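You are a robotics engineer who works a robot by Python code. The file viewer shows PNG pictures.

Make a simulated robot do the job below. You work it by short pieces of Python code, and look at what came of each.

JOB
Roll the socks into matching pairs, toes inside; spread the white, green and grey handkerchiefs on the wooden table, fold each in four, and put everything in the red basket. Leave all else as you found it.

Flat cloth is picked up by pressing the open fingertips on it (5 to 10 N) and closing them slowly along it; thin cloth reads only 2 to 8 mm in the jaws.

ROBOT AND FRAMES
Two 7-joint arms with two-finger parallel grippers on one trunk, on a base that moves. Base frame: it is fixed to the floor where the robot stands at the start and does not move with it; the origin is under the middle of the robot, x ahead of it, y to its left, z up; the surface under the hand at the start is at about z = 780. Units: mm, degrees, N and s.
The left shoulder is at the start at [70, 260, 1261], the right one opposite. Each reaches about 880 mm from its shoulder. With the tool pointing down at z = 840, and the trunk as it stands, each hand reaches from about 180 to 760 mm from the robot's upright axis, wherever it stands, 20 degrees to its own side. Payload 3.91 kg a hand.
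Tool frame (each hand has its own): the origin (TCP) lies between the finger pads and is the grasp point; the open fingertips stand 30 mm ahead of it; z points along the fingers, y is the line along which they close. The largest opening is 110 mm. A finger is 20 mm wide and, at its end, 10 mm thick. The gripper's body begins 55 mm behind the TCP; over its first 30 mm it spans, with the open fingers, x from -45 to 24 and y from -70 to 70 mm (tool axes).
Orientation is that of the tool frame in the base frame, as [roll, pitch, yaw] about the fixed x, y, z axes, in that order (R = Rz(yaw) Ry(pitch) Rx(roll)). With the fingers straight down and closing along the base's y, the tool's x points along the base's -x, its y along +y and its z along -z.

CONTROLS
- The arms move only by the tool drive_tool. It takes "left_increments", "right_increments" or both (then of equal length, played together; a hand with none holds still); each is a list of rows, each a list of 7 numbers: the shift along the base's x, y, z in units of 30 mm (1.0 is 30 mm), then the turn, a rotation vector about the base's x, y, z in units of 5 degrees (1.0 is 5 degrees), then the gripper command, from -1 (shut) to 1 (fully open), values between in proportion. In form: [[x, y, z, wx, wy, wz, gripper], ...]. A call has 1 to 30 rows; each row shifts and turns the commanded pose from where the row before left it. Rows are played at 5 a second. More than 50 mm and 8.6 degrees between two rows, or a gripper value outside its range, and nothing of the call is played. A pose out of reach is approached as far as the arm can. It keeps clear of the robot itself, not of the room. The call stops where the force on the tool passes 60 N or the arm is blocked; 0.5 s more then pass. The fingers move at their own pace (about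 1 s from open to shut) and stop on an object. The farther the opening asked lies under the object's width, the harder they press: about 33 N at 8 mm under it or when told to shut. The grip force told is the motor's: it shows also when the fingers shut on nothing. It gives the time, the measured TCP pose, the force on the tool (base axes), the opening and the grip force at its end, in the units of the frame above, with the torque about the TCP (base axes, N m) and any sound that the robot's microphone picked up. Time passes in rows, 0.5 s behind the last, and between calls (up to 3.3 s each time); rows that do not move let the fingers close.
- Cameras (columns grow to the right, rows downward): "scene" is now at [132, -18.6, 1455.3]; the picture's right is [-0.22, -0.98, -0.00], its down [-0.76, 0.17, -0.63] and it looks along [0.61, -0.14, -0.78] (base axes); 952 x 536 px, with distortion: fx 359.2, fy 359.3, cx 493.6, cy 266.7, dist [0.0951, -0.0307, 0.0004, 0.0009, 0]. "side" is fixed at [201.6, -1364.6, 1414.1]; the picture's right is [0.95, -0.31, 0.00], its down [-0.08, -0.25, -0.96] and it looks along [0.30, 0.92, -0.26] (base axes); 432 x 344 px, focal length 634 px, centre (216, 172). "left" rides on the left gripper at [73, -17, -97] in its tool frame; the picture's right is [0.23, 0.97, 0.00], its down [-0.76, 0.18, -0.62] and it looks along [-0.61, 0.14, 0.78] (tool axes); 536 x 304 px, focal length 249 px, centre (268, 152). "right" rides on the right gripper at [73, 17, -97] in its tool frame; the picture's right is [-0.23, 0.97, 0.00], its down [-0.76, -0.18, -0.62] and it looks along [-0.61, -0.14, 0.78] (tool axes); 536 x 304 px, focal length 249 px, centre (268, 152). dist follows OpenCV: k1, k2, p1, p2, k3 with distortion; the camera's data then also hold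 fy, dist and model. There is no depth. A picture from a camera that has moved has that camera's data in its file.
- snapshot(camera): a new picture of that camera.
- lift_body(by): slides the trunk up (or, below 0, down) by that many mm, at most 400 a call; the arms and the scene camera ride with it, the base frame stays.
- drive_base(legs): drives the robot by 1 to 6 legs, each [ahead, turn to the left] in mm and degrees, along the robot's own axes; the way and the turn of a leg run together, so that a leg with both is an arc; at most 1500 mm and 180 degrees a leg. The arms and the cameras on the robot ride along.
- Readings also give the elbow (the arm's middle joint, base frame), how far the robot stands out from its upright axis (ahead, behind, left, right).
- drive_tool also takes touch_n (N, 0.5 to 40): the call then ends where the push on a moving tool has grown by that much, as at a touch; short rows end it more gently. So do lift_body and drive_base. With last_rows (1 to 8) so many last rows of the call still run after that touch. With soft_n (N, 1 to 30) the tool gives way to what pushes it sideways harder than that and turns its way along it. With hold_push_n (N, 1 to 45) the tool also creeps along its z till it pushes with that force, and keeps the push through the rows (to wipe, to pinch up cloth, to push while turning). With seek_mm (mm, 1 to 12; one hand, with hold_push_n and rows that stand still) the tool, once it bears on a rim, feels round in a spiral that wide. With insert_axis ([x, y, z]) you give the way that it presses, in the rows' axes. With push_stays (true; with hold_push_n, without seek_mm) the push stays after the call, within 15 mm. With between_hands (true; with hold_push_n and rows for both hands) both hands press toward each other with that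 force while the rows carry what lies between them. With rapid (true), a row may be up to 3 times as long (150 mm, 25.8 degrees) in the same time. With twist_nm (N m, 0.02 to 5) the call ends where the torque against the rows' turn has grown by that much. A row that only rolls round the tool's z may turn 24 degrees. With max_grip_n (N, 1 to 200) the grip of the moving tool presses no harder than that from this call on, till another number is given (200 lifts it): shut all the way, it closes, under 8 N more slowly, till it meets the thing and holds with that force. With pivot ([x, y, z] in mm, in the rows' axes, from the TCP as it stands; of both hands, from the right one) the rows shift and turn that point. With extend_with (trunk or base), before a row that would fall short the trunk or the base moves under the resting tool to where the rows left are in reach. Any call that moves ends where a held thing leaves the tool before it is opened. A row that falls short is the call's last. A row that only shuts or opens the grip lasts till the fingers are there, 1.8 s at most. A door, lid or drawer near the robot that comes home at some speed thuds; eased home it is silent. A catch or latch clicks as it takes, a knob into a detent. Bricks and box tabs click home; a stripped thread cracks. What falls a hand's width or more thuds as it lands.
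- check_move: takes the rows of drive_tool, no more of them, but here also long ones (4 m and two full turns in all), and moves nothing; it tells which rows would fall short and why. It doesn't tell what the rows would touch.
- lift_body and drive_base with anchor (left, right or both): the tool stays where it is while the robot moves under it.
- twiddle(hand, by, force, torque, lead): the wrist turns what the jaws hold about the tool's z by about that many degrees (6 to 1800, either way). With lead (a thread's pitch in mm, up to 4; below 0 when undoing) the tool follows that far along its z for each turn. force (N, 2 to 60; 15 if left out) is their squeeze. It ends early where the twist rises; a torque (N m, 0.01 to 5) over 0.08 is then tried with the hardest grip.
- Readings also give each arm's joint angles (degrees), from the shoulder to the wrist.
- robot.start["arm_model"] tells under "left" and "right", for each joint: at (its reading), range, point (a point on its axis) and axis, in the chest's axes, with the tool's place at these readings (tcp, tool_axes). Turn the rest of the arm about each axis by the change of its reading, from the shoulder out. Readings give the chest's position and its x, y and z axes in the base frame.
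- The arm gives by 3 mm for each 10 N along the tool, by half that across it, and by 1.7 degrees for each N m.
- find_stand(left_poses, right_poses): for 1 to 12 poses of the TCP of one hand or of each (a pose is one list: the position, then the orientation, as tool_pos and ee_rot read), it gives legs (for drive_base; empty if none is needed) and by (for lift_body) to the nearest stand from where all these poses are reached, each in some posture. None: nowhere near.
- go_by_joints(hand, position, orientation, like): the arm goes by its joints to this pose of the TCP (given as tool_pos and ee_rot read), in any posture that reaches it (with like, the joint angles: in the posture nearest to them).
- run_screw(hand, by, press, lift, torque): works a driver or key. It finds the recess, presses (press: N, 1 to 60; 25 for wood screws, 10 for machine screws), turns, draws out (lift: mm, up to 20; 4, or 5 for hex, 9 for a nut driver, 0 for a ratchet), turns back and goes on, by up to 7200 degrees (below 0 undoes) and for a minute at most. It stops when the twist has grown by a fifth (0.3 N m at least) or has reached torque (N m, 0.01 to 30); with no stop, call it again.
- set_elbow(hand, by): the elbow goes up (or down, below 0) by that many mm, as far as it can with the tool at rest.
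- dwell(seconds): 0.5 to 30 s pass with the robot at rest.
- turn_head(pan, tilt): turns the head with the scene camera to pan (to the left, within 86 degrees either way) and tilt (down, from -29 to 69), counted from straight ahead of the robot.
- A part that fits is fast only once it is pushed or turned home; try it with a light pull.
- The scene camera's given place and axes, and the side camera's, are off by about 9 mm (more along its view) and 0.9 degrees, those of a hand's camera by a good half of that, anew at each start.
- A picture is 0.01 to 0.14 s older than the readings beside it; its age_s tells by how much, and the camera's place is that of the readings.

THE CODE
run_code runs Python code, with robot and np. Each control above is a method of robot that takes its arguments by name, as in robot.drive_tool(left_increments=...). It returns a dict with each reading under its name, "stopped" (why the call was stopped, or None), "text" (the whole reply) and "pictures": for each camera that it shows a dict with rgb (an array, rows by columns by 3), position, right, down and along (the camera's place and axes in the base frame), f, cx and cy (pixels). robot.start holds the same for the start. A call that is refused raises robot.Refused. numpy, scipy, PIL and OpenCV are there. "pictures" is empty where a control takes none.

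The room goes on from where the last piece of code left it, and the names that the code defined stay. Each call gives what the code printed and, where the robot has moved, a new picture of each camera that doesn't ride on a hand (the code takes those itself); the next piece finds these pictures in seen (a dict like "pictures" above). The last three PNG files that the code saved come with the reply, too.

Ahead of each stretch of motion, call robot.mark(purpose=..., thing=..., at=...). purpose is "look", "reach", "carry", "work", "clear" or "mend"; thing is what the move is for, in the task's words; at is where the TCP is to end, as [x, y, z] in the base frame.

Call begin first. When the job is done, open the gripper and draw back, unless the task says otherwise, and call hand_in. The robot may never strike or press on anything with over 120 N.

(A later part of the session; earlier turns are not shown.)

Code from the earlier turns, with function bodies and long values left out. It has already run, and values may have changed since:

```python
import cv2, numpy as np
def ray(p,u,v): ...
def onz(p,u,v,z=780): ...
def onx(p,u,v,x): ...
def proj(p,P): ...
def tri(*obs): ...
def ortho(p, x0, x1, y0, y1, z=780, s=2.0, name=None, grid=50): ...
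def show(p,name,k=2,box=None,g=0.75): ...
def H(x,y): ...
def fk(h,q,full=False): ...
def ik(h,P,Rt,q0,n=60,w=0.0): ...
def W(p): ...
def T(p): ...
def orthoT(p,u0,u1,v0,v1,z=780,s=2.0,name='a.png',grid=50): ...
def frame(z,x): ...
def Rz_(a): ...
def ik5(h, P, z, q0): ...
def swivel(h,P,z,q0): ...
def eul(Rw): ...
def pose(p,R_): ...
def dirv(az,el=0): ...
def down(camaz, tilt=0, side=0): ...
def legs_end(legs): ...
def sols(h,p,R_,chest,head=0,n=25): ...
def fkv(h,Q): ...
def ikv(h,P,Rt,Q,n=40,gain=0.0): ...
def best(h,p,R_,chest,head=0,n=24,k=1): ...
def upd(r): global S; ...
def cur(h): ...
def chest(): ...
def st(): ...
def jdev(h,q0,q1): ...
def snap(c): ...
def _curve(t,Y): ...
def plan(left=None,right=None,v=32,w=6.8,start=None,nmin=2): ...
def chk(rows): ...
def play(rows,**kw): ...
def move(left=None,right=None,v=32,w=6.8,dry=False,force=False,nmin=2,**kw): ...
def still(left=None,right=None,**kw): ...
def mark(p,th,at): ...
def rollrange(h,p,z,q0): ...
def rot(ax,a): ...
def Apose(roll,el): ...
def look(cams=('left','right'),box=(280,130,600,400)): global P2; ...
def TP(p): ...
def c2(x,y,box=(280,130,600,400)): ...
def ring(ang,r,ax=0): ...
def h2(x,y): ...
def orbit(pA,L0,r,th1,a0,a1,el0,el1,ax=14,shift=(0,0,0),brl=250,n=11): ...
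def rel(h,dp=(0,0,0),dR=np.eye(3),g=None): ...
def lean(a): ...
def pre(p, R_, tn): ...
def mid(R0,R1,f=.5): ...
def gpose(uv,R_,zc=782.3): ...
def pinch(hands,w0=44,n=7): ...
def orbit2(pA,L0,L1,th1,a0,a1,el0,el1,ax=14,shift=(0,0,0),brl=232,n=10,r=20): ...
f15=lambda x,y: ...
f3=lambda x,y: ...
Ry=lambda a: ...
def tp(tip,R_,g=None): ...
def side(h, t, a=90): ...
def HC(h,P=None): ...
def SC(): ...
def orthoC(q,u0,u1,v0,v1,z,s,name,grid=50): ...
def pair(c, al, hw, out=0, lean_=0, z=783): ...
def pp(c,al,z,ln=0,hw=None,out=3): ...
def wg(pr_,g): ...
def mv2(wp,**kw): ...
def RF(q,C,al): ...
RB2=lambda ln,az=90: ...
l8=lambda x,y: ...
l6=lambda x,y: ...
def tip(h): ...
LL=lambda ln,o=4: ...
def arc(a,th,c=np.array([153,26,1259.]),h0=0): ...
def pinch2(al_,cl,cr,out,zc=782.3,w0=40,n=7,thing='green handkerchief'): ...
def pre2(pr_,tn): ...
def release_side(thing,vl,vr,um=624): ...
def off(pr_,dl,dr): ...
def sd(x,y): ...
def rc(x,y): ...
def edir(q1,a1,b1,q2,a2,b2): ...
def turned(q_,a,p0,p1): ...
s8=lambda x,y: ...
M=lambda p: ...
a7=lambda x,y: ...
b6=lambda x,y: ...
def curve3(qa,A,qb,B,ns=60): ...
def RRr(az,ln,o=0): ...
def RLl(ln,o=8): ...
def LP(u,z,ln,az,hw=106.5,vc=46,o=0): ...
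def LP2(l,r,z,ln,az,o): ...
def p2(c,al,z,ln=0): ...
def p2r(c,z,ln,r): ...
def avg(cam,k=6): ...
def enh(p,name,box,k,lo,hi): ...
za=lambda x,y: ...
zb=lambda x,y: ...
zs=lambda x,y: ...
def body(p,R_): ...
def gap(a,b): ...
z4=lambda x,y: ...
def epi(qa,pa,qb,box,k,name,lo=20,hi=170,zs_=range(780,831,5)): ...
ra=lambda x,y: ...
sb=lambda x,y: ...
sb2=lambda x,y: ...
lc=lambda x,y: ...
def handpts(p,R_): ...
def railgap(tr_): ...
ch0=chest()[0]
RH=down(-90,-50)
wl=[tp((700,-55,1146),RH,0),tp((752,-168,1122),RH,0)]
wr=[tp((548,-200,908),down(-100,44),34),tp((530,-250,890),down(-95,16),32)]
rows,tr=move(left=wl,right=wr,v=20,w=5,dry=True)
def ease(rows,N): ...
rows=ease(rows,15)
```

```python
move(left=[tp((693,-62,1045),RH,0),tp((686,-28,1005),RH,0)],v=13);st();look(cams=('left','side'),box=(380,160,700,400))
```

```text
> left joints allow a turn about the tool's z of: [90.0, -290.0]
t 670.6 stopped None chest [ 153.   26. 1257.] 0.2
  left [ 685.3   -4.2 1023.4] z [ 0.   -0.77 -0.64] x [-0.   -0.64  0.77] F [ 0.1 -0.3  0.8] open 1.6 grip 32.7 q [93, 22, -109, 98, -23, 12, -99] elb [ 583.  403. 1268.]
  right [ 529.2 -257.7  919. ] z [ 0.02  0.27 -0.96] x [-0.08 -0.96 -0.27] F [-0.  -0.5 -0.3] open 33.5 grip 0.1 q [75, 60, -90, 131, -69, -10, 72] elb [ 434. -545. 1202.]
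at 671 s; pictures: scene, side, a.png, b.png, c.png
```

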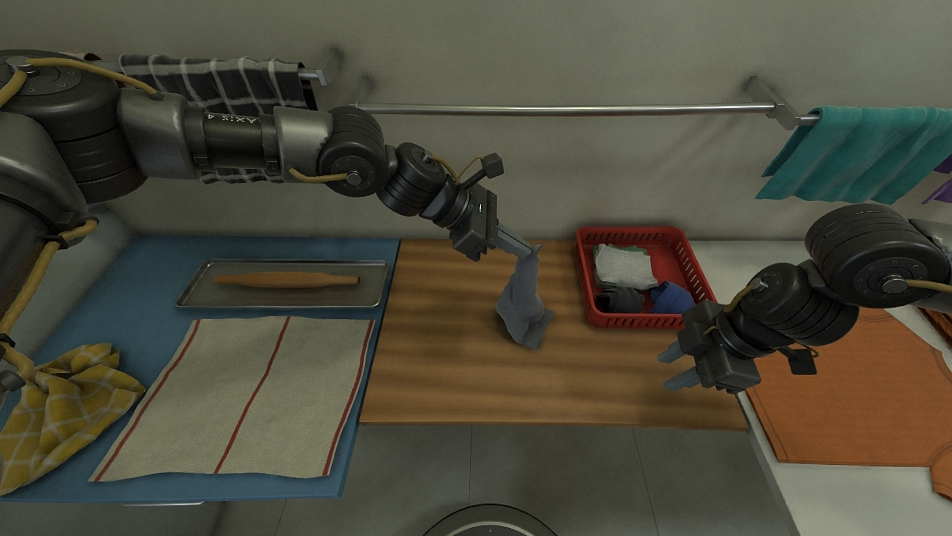

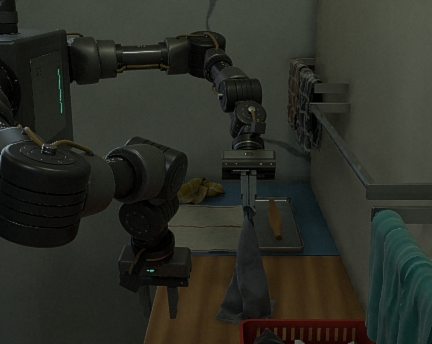

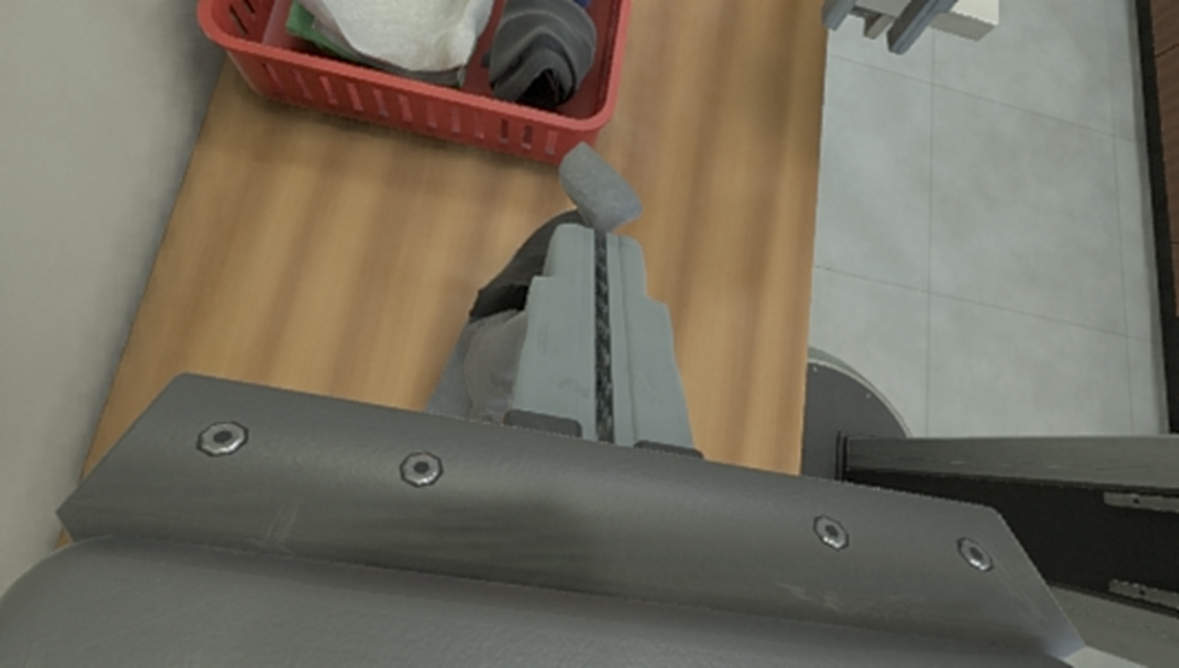

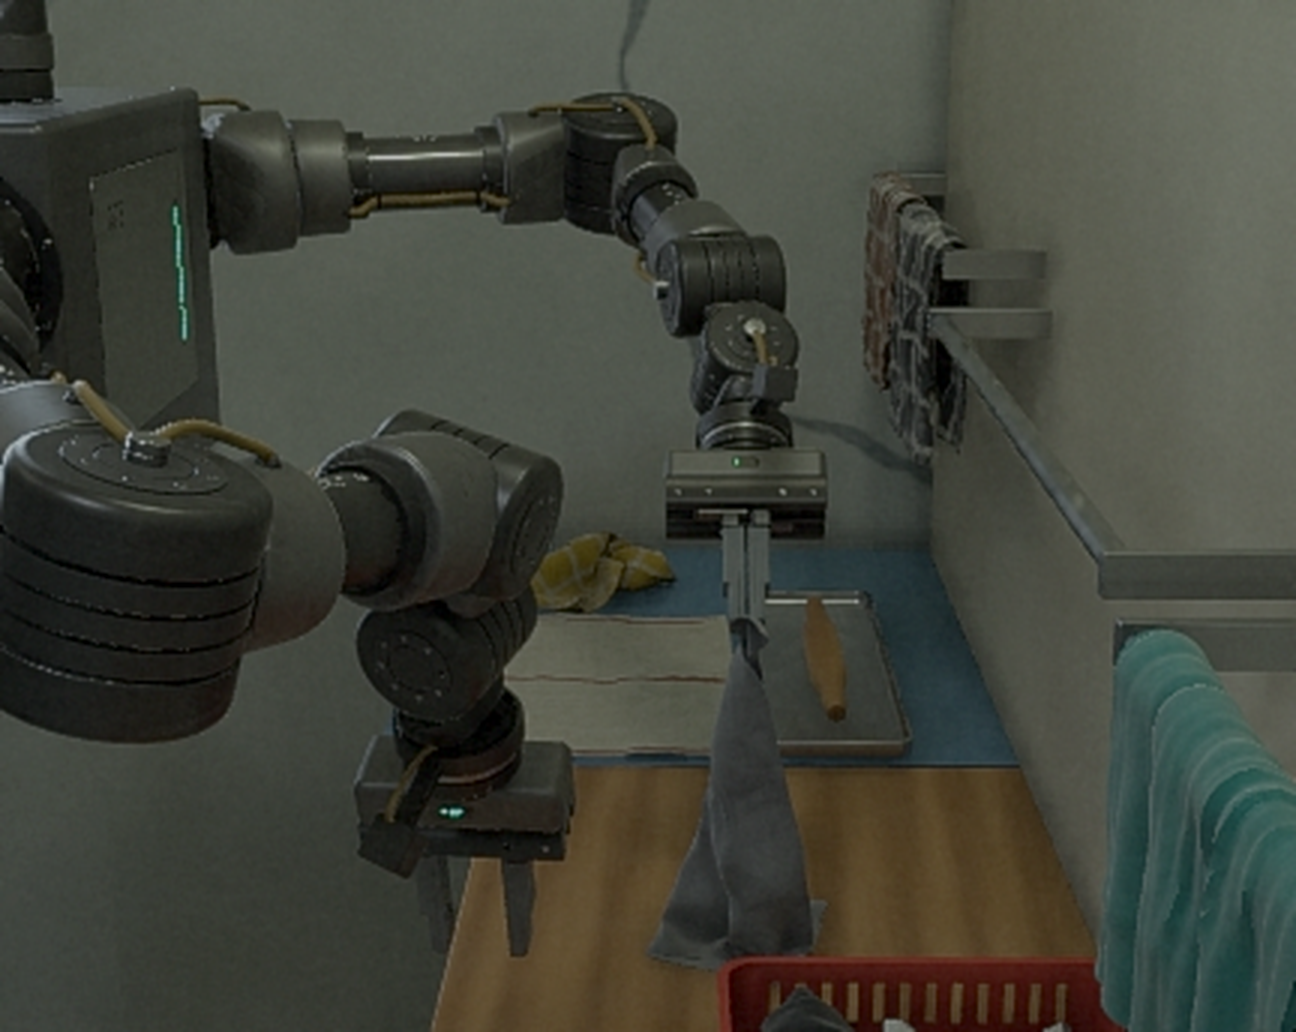

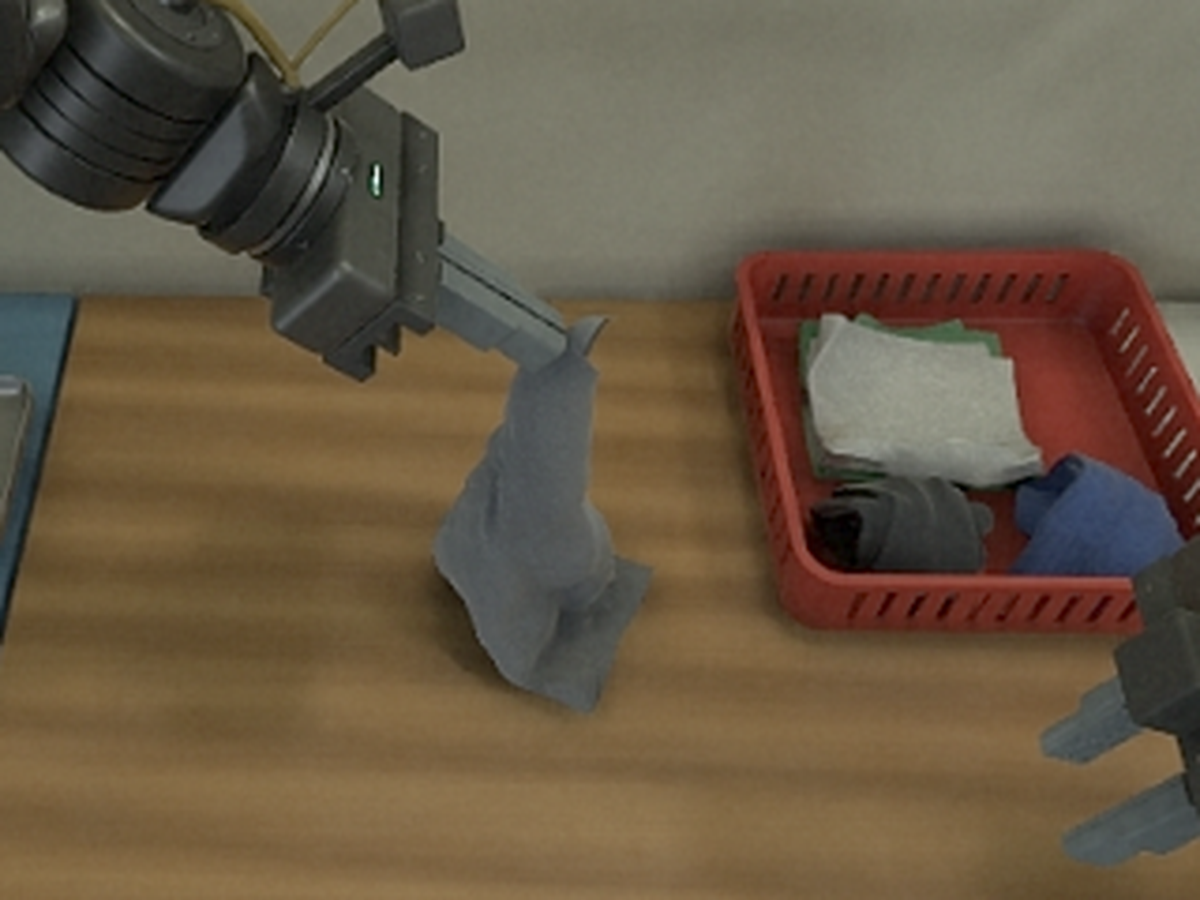

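```python
mark('reach','grey handkerchief',(690,-90,880))
move(left=[tp((680,25,960),RH,0),tp((672,125,885),down(-90,-52),0)],right=[tp((590,-190,890),down(-70,12),32),tp((660,-105,872),down(-35,6),32)],v=17);st();look(cams=('left','right'),box=(380,200,660,410))
```

```text
> left joints allow a turn about the tool's z of: [60.0, -310.0]
  > right joints allow a turn about the tool's z of: [150.0, -200.0]
t 673.7 stopped None chest [ 153.   26. 1260.] 0.2
  left [672.1 148.6 904.1] z [ 0.01 -0.79 -0.62] x [ 0.   -0.62  0.79] F [-0.2 -0.1  0.8] open 1.6 grip 33.2 q [82, 39, -118, 96, -14, 20, -120] elb [ 528.  503. 1204.]
  right [ 662.4 -106.8  901.3] z [-0.09  0.06 -0.99] x [ 0.81 -0.57 -0.1 ] F [ 0.3 -0.5 -0.1] open 33.5 grip 0.0 q [89, 18, -109, 92, -69, 4, 19] elb [ 592. -325. 1246.]
at 674 s; pictures: scene, side, a.png, b.png, c.png
```

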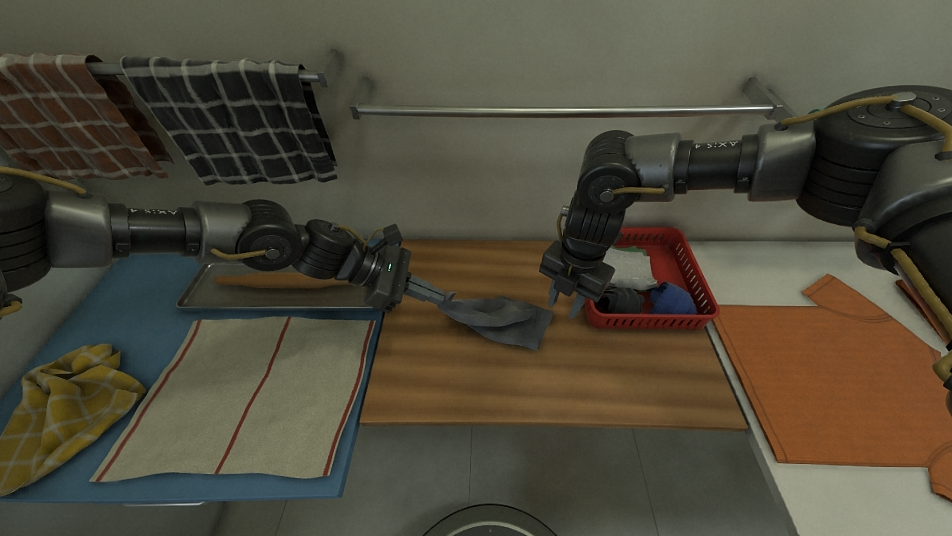

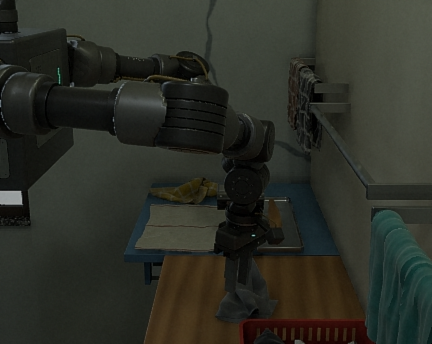

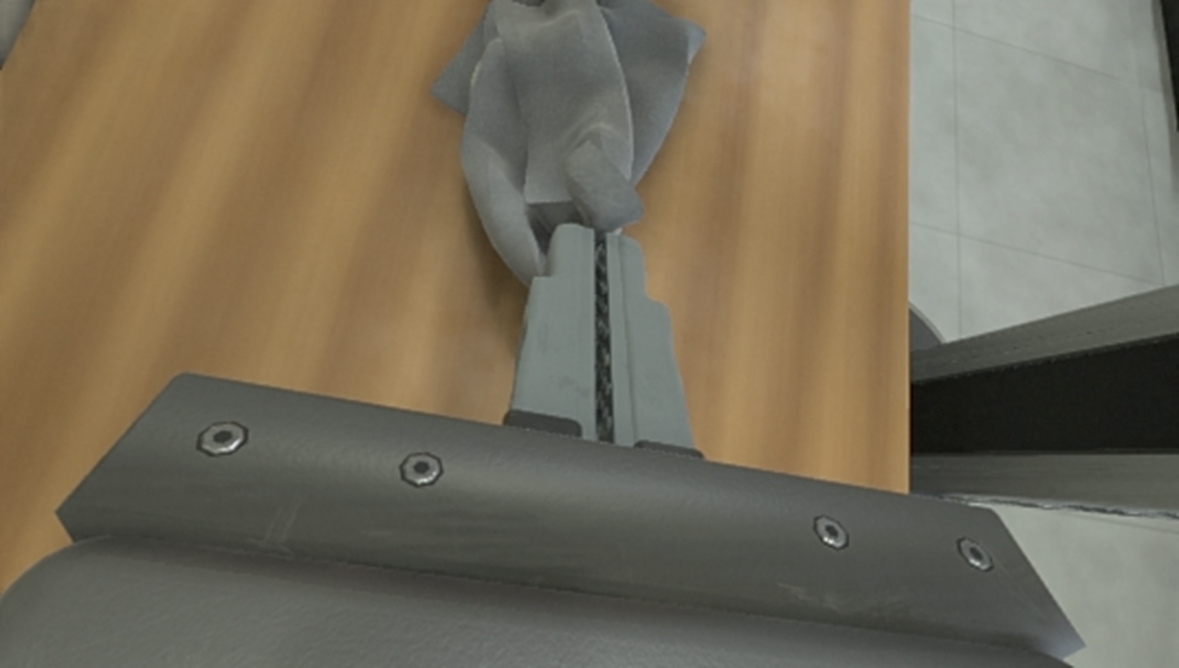

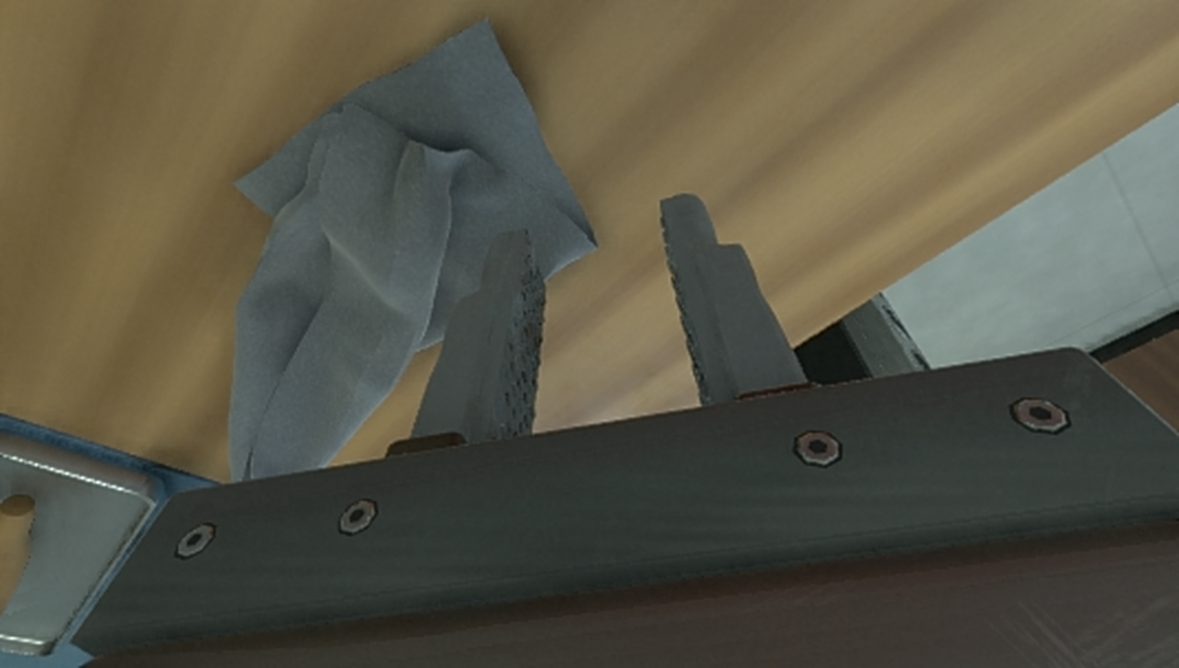

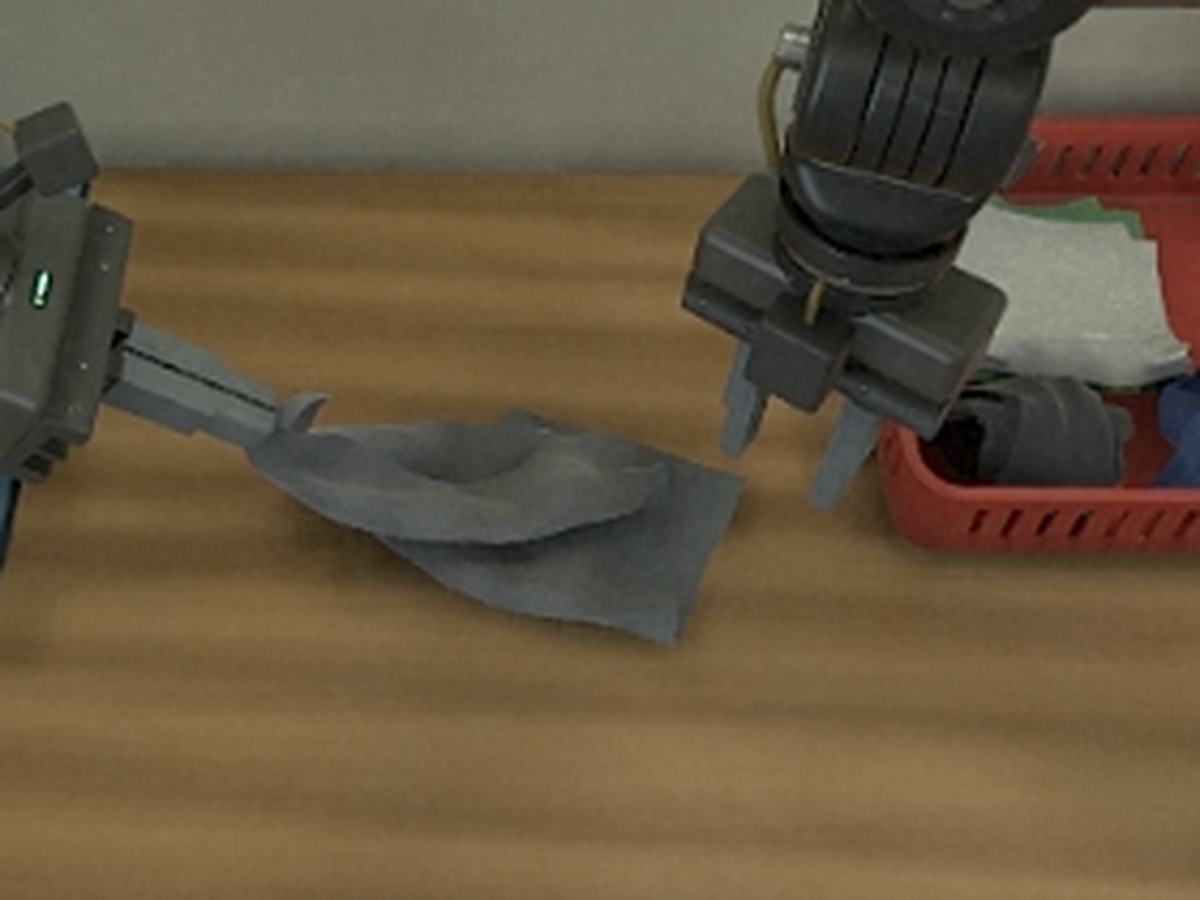

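```python
P2={c:avg(c,10) for c in('left','right','scene','side')}
R4=HC('right');L4=HC('left')
enh(R4,'a.png',(95,0,285,150),6.2,25,115)
enh(L4,'b.png',(185,0,335,135),7.5,40,170)
ortho(R4,570,830,-130,130,783,4,'c.png',20)
for p in[(487,18),(235,182),(597,245)]:
    x=onz(R4,*h2(*p),783);print(x.round(),np.linalg.norm(x-tip('left')).round())
```

```text
[ 705. -102.  783.] 251.0
[749.  17. 783.] 167.0
[614. -58. 783.] 217.0
at 674 s; pictures: a.png, b.png, c.png
```

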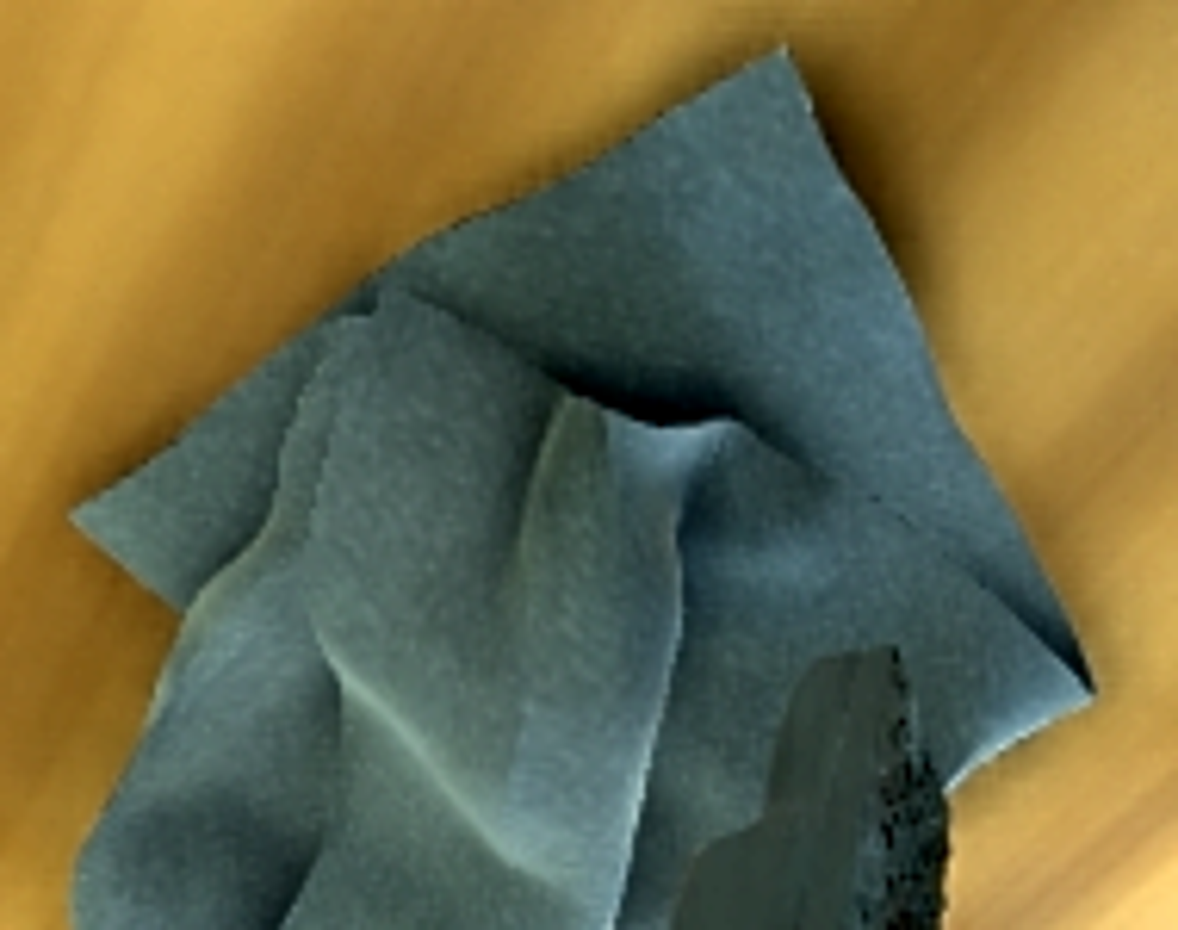

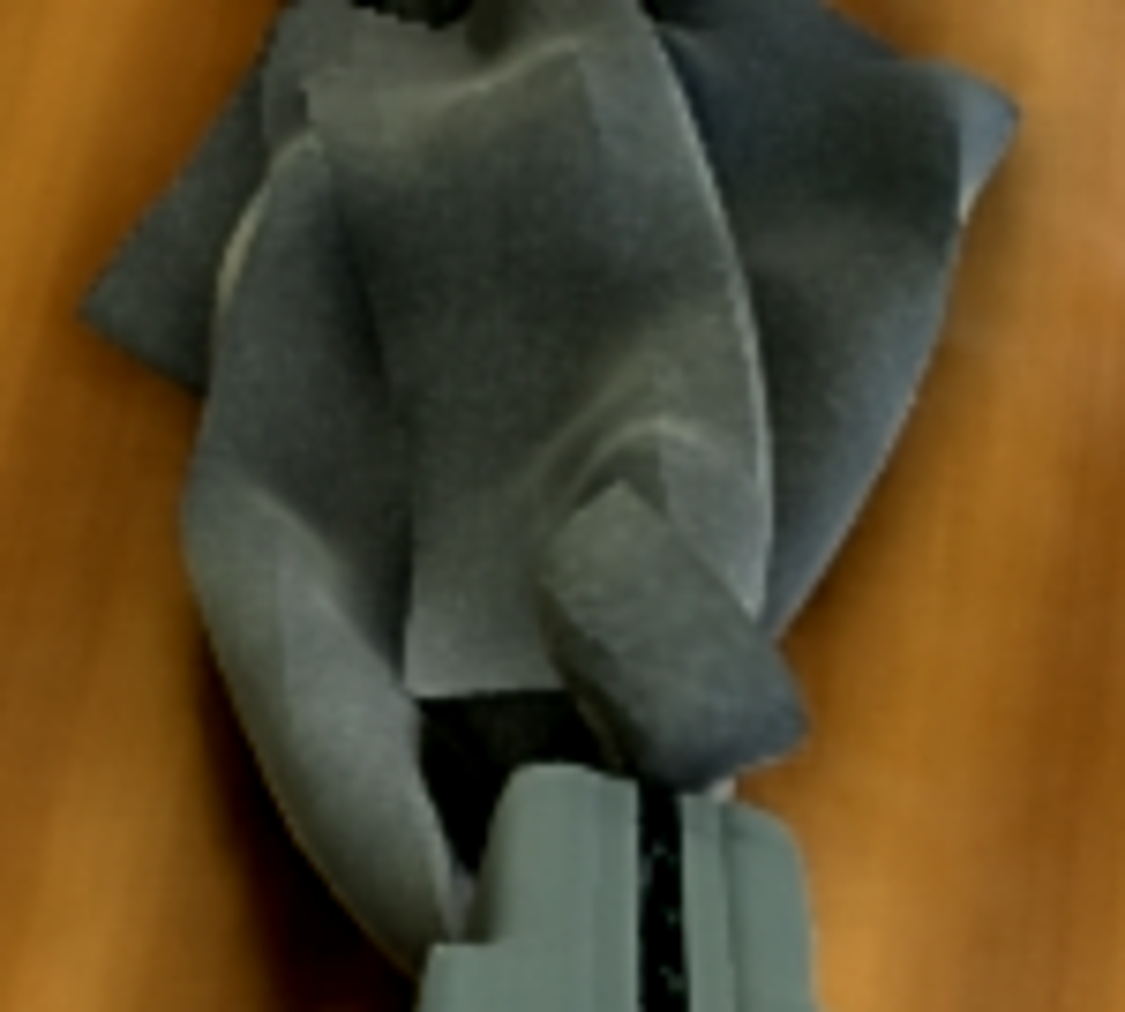

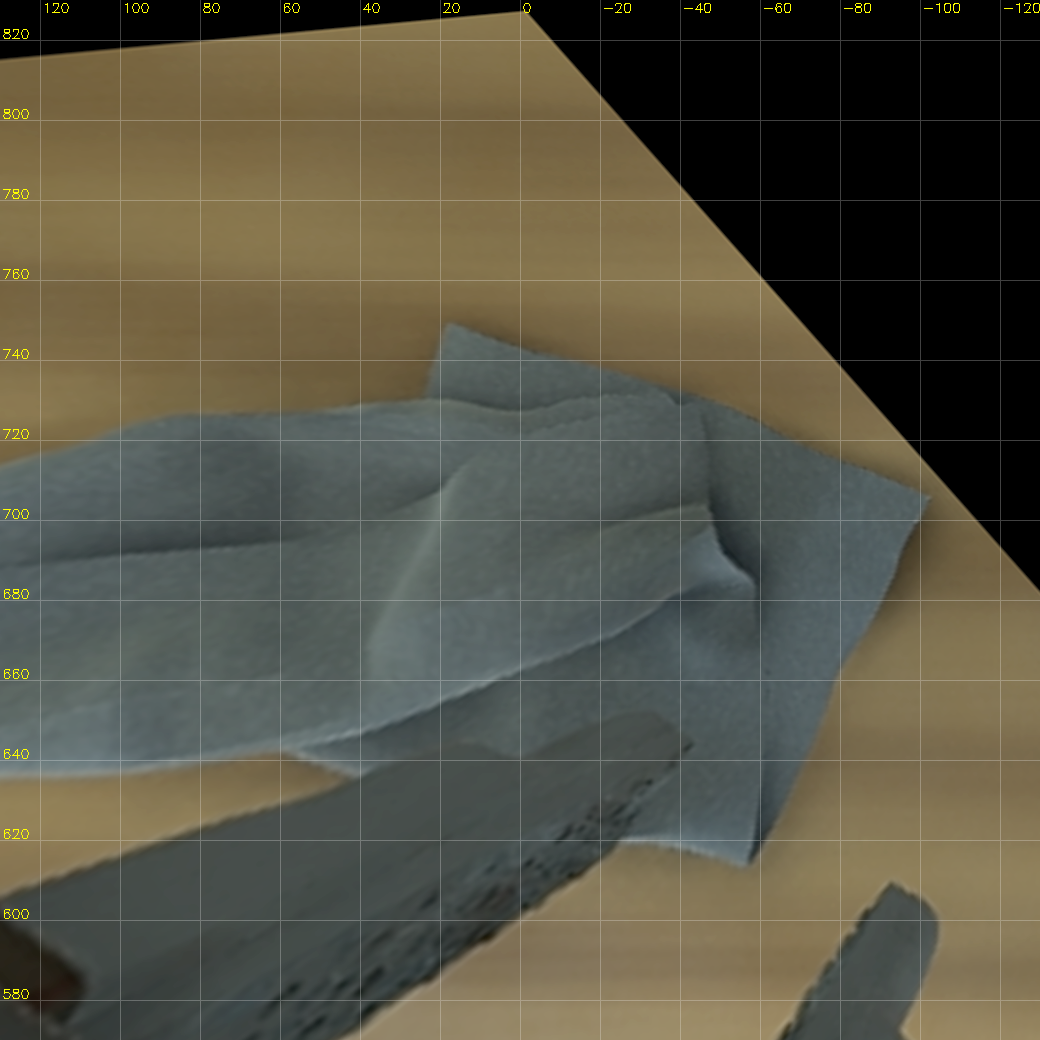

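```python
move(left=[tp((671,160,882),down(-90,-52),0),tp((670,197,880),down(-90,-52),0)],right=[tp((680,-98,855),down(-8,4),32),tp((690,-92,835),down(20,2),31)],v=15);st()
P2={c:avg(c,4) for c in('left','right','scene','side')}
R5=HC('right');ortho(R5,590,790,-130,70,783,5,'a.png',20);show(P2['right'],'b.png',2.2);show(P2['scene'],'c.png',4.3,(380,200,660,410))
```

```text
> left joints allow a turn about the tool's z of: [50.0, -320.0]
  > right joints allow a turn about the tool's z of: [210.0, -150.0]
t 676.4 stopped None chest [ 153.   26. 1260.] 0.2
  left [670.  220.3 898.7] z [-0.   -0.79 -0.62] x [ 0.01 -0.62  0.79] F [-0.2 -0.4  0.8] open 1.6 grip 33.0 q [83, 46, -120, 94, -15, 27, -125] elb [ 500.  540. 1210.]
  right [691.4 -91.9 865.2] z [-0.03 -0.02 -1.  ] x [ 0.94  0.34 -0.04] F [-0.1 -0.4  0.1] open 30.4 grip 0.1 q [90, 10, -120, 83, -61, 6, -36] elb [ 601. -268. 1246.]
at 676 s; pictures: scene, side, a.png, b.png, c.png
```

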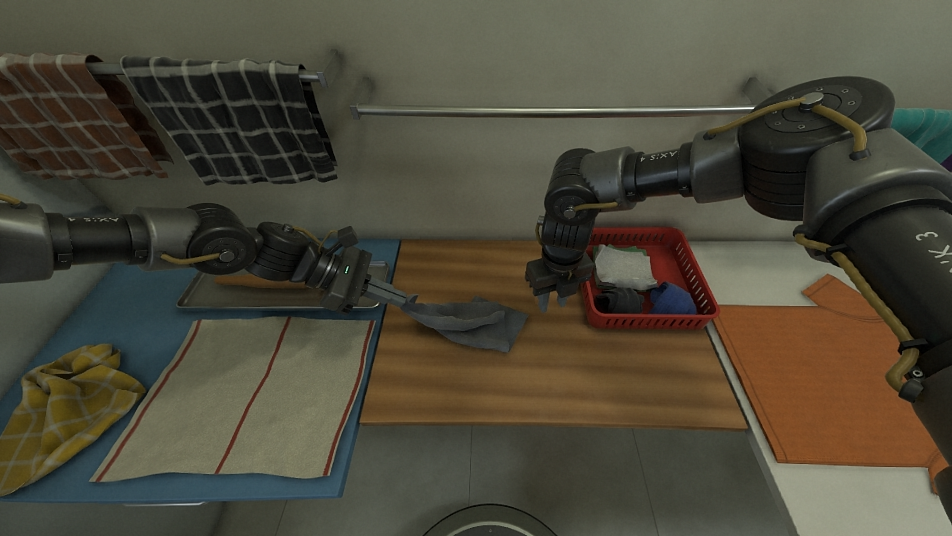

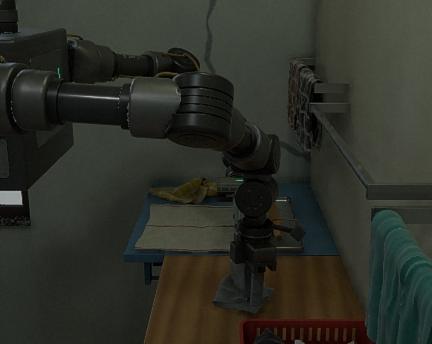

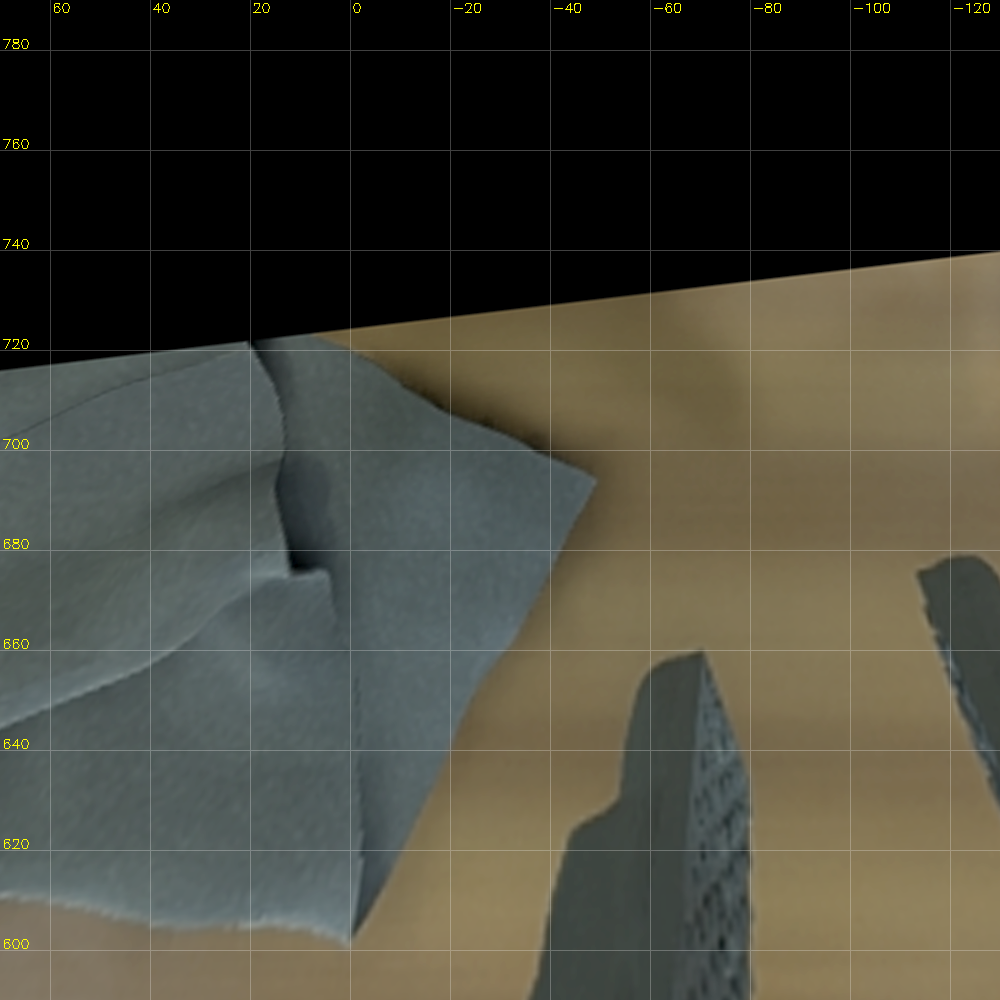

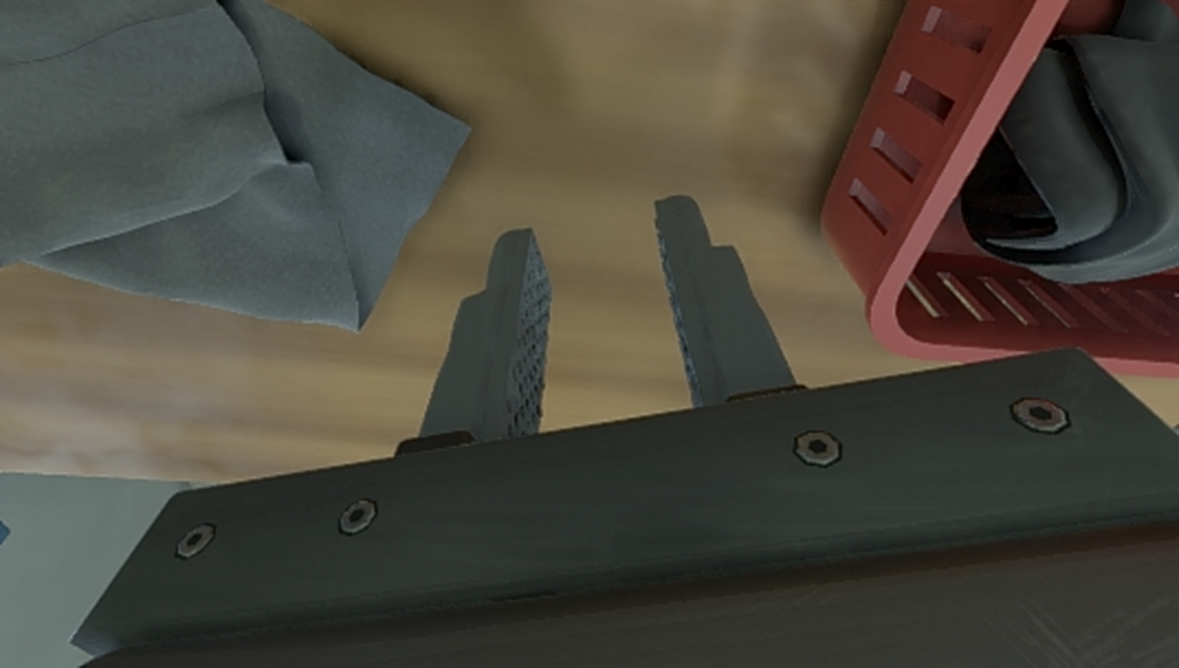

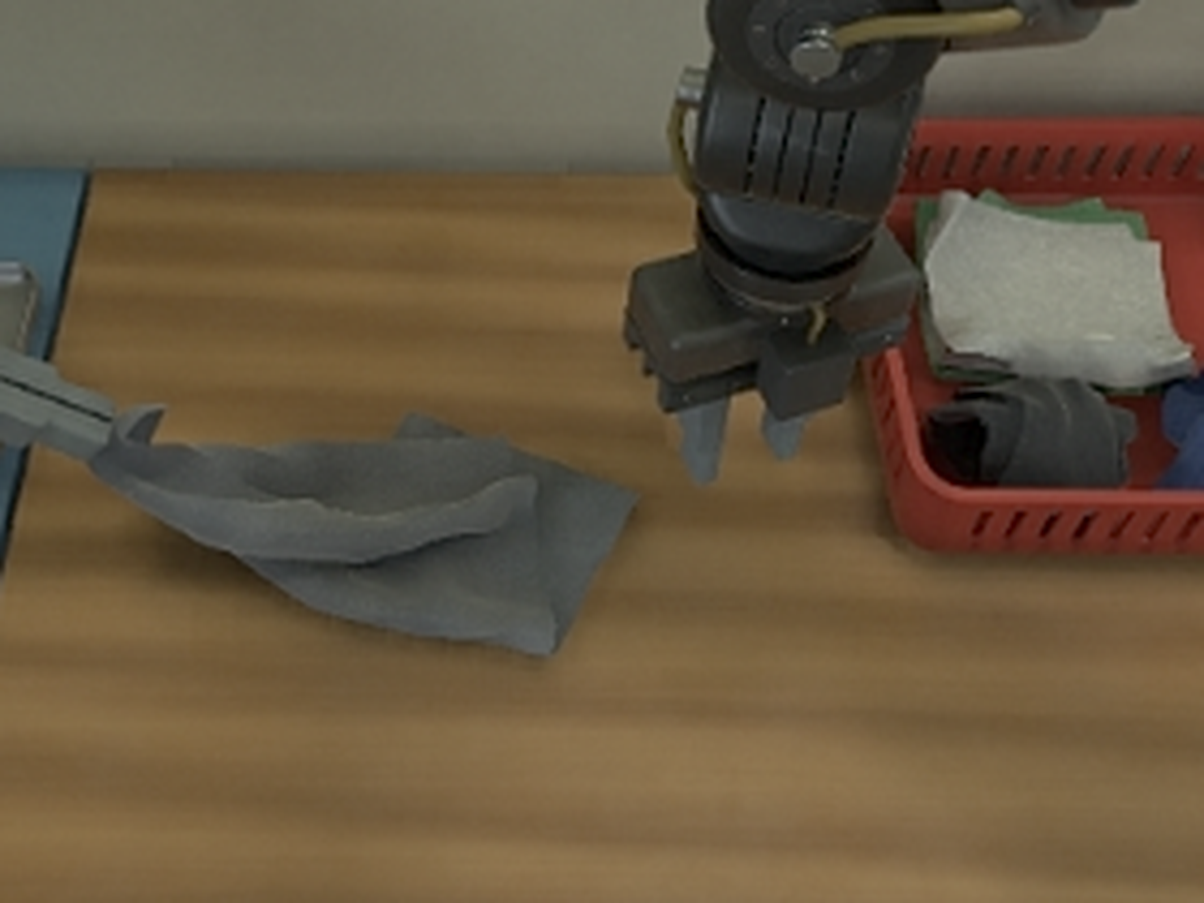

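```python
RC=down(19,2);gc=gpose(np.array([694,-49.])+22*dirv(109)[:2],RC,782.5)
mark('reach','grey handkerchief',gc)
move(right=[(gc+[2,-12,22],RC,30),(gc+[0,0,0.3],RC,30)],v=20)
mark('work','grey handkerchief',gc)
pinch(['right'],w0=30,n=6);st()
P2={c:avg(c,2) for c in('left','right','scene','side')}
show(P2['right'],'b.png',2.2);show(P2['scene'],'c.png',4.3,(380,200,660,410))
```

```text
> right joints allow a turn about the tool's z of: [220.0, -150.0]
  > right joints allow a turn about the tool's z of: [220.0, -150.0]
t 680.3 stopped None chest [ 152.   26. 1260.] 0.2
  left [669.7 220.4 898.7] z [ 0.   -0.79 -0.62] x [ 0.01 -0.62  0.79] F [ 0.1 -0.2  1.1] open 1.6 grip 32.3 q [83, 46, -120, 94, -15, 27, -125] elb [ 500.  540. 1210.]
  right [687.4 -26.7 811.3] z [-0.02 -0.01 -1.  ] x [ 0.95  0.33 -0.03] F [ 0.6 -0.7  4.9] open 1.9 grip 32.8 q [83, -1, -121, 70, -60, 5, -35] elb [ 597. -202. 1198.]
at 680 s; pictures: scene, side, b.png, c.png
```

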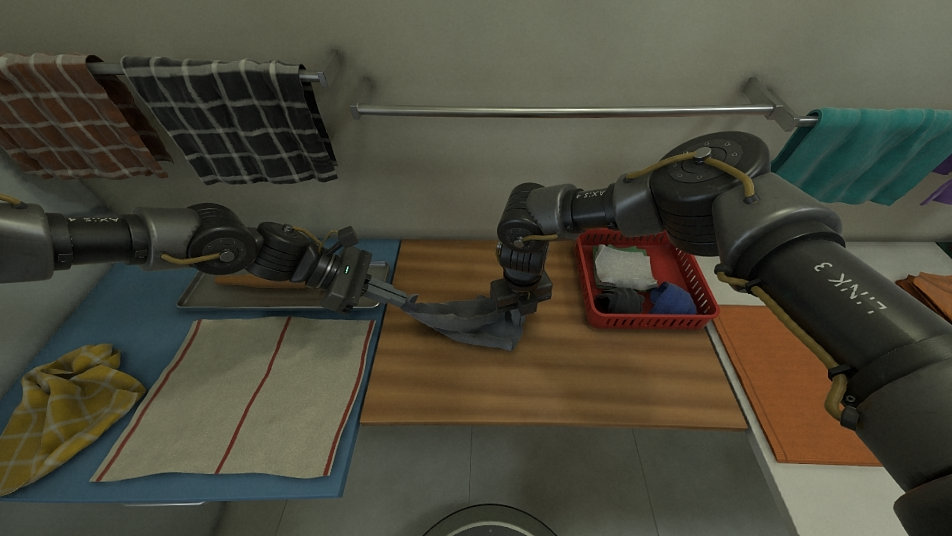

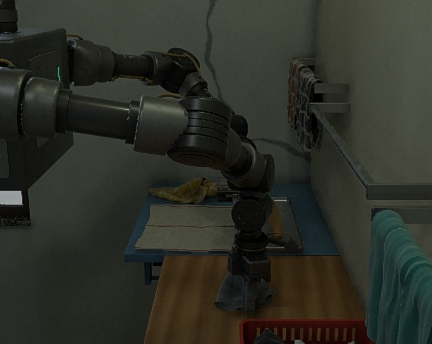

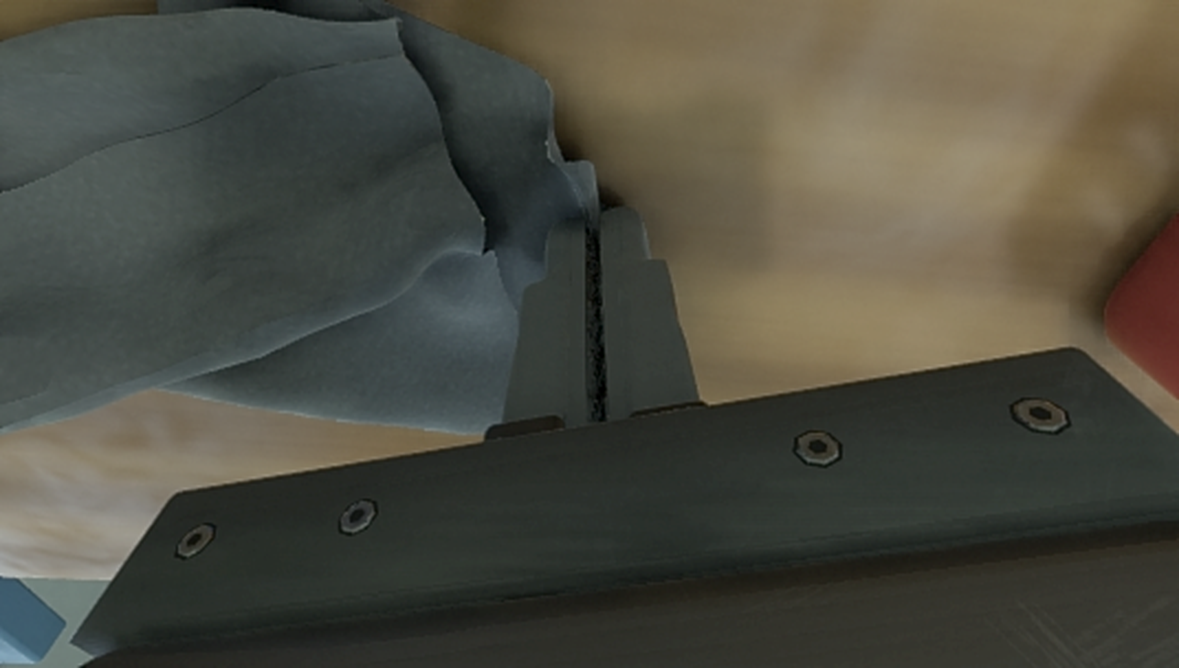

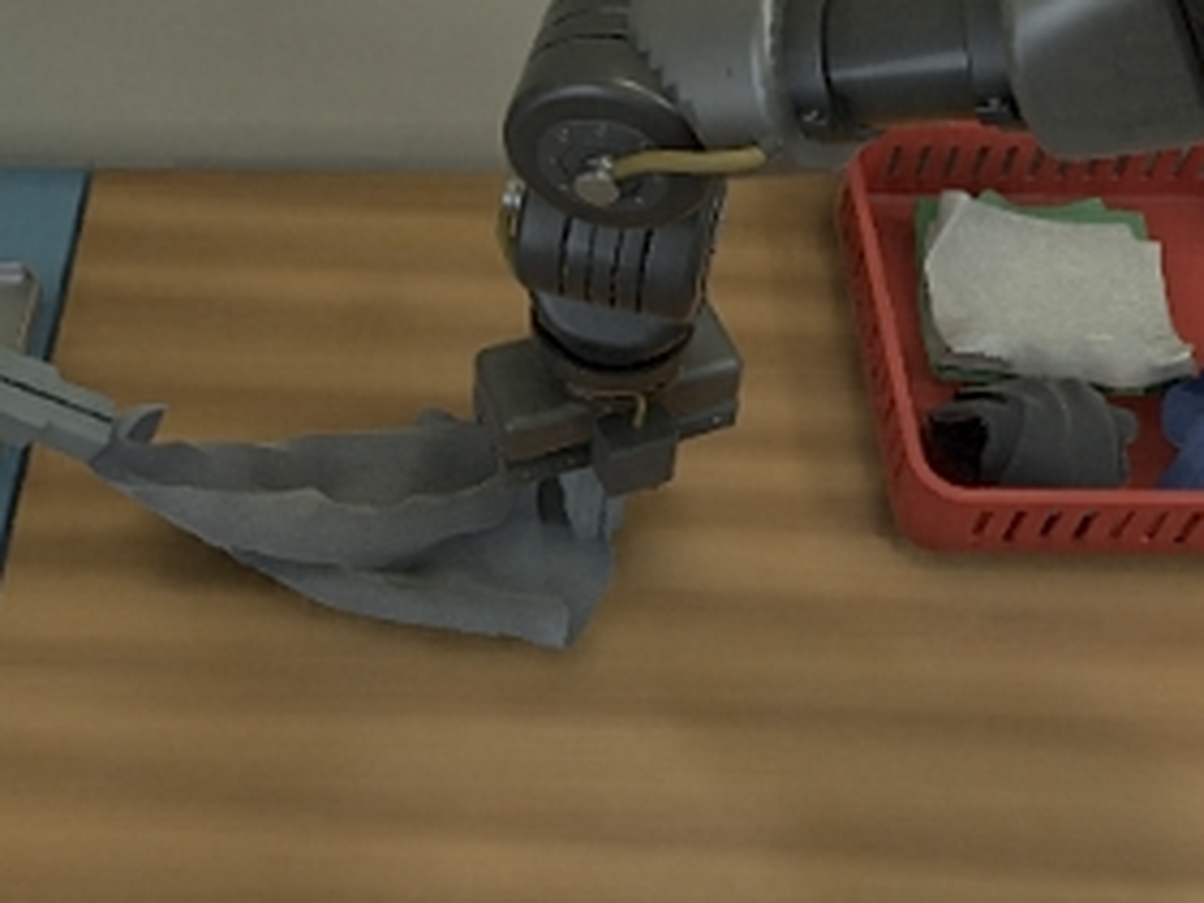

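```python
wl=[tp((668,196,872),down(-90,-52),22),tp((655,215,905),mid(down(-90,-55),side('left',62)),32),tp((625,205,925),side('left',64),34),tp((598,185,922),mid(side('left',66),down(108,75)),36),tp((580,170,915),down(110,75),36)]
wr=[tp((686,-28,800),down(19,2),0),tp((675,-22,890),mid(down(17,0),side('right',20)),0),tp((658,-8,985),side('right',28),0),tp((642,6,1080),side('right',42),0),tp((630,15,1160),side('right',50),0)]
rows,tr=move(left=wl,right=wr,v=26,w=7.6,dry=True);print(railgap(tr['right']),min(handpts(p,r)[:,2].min() for p,r in zip(*tr['left'][:2])))
```

```text
rows 29 every row is in reach
91.4 850.0357773151662
at 680 s; pictures: scene, side
```

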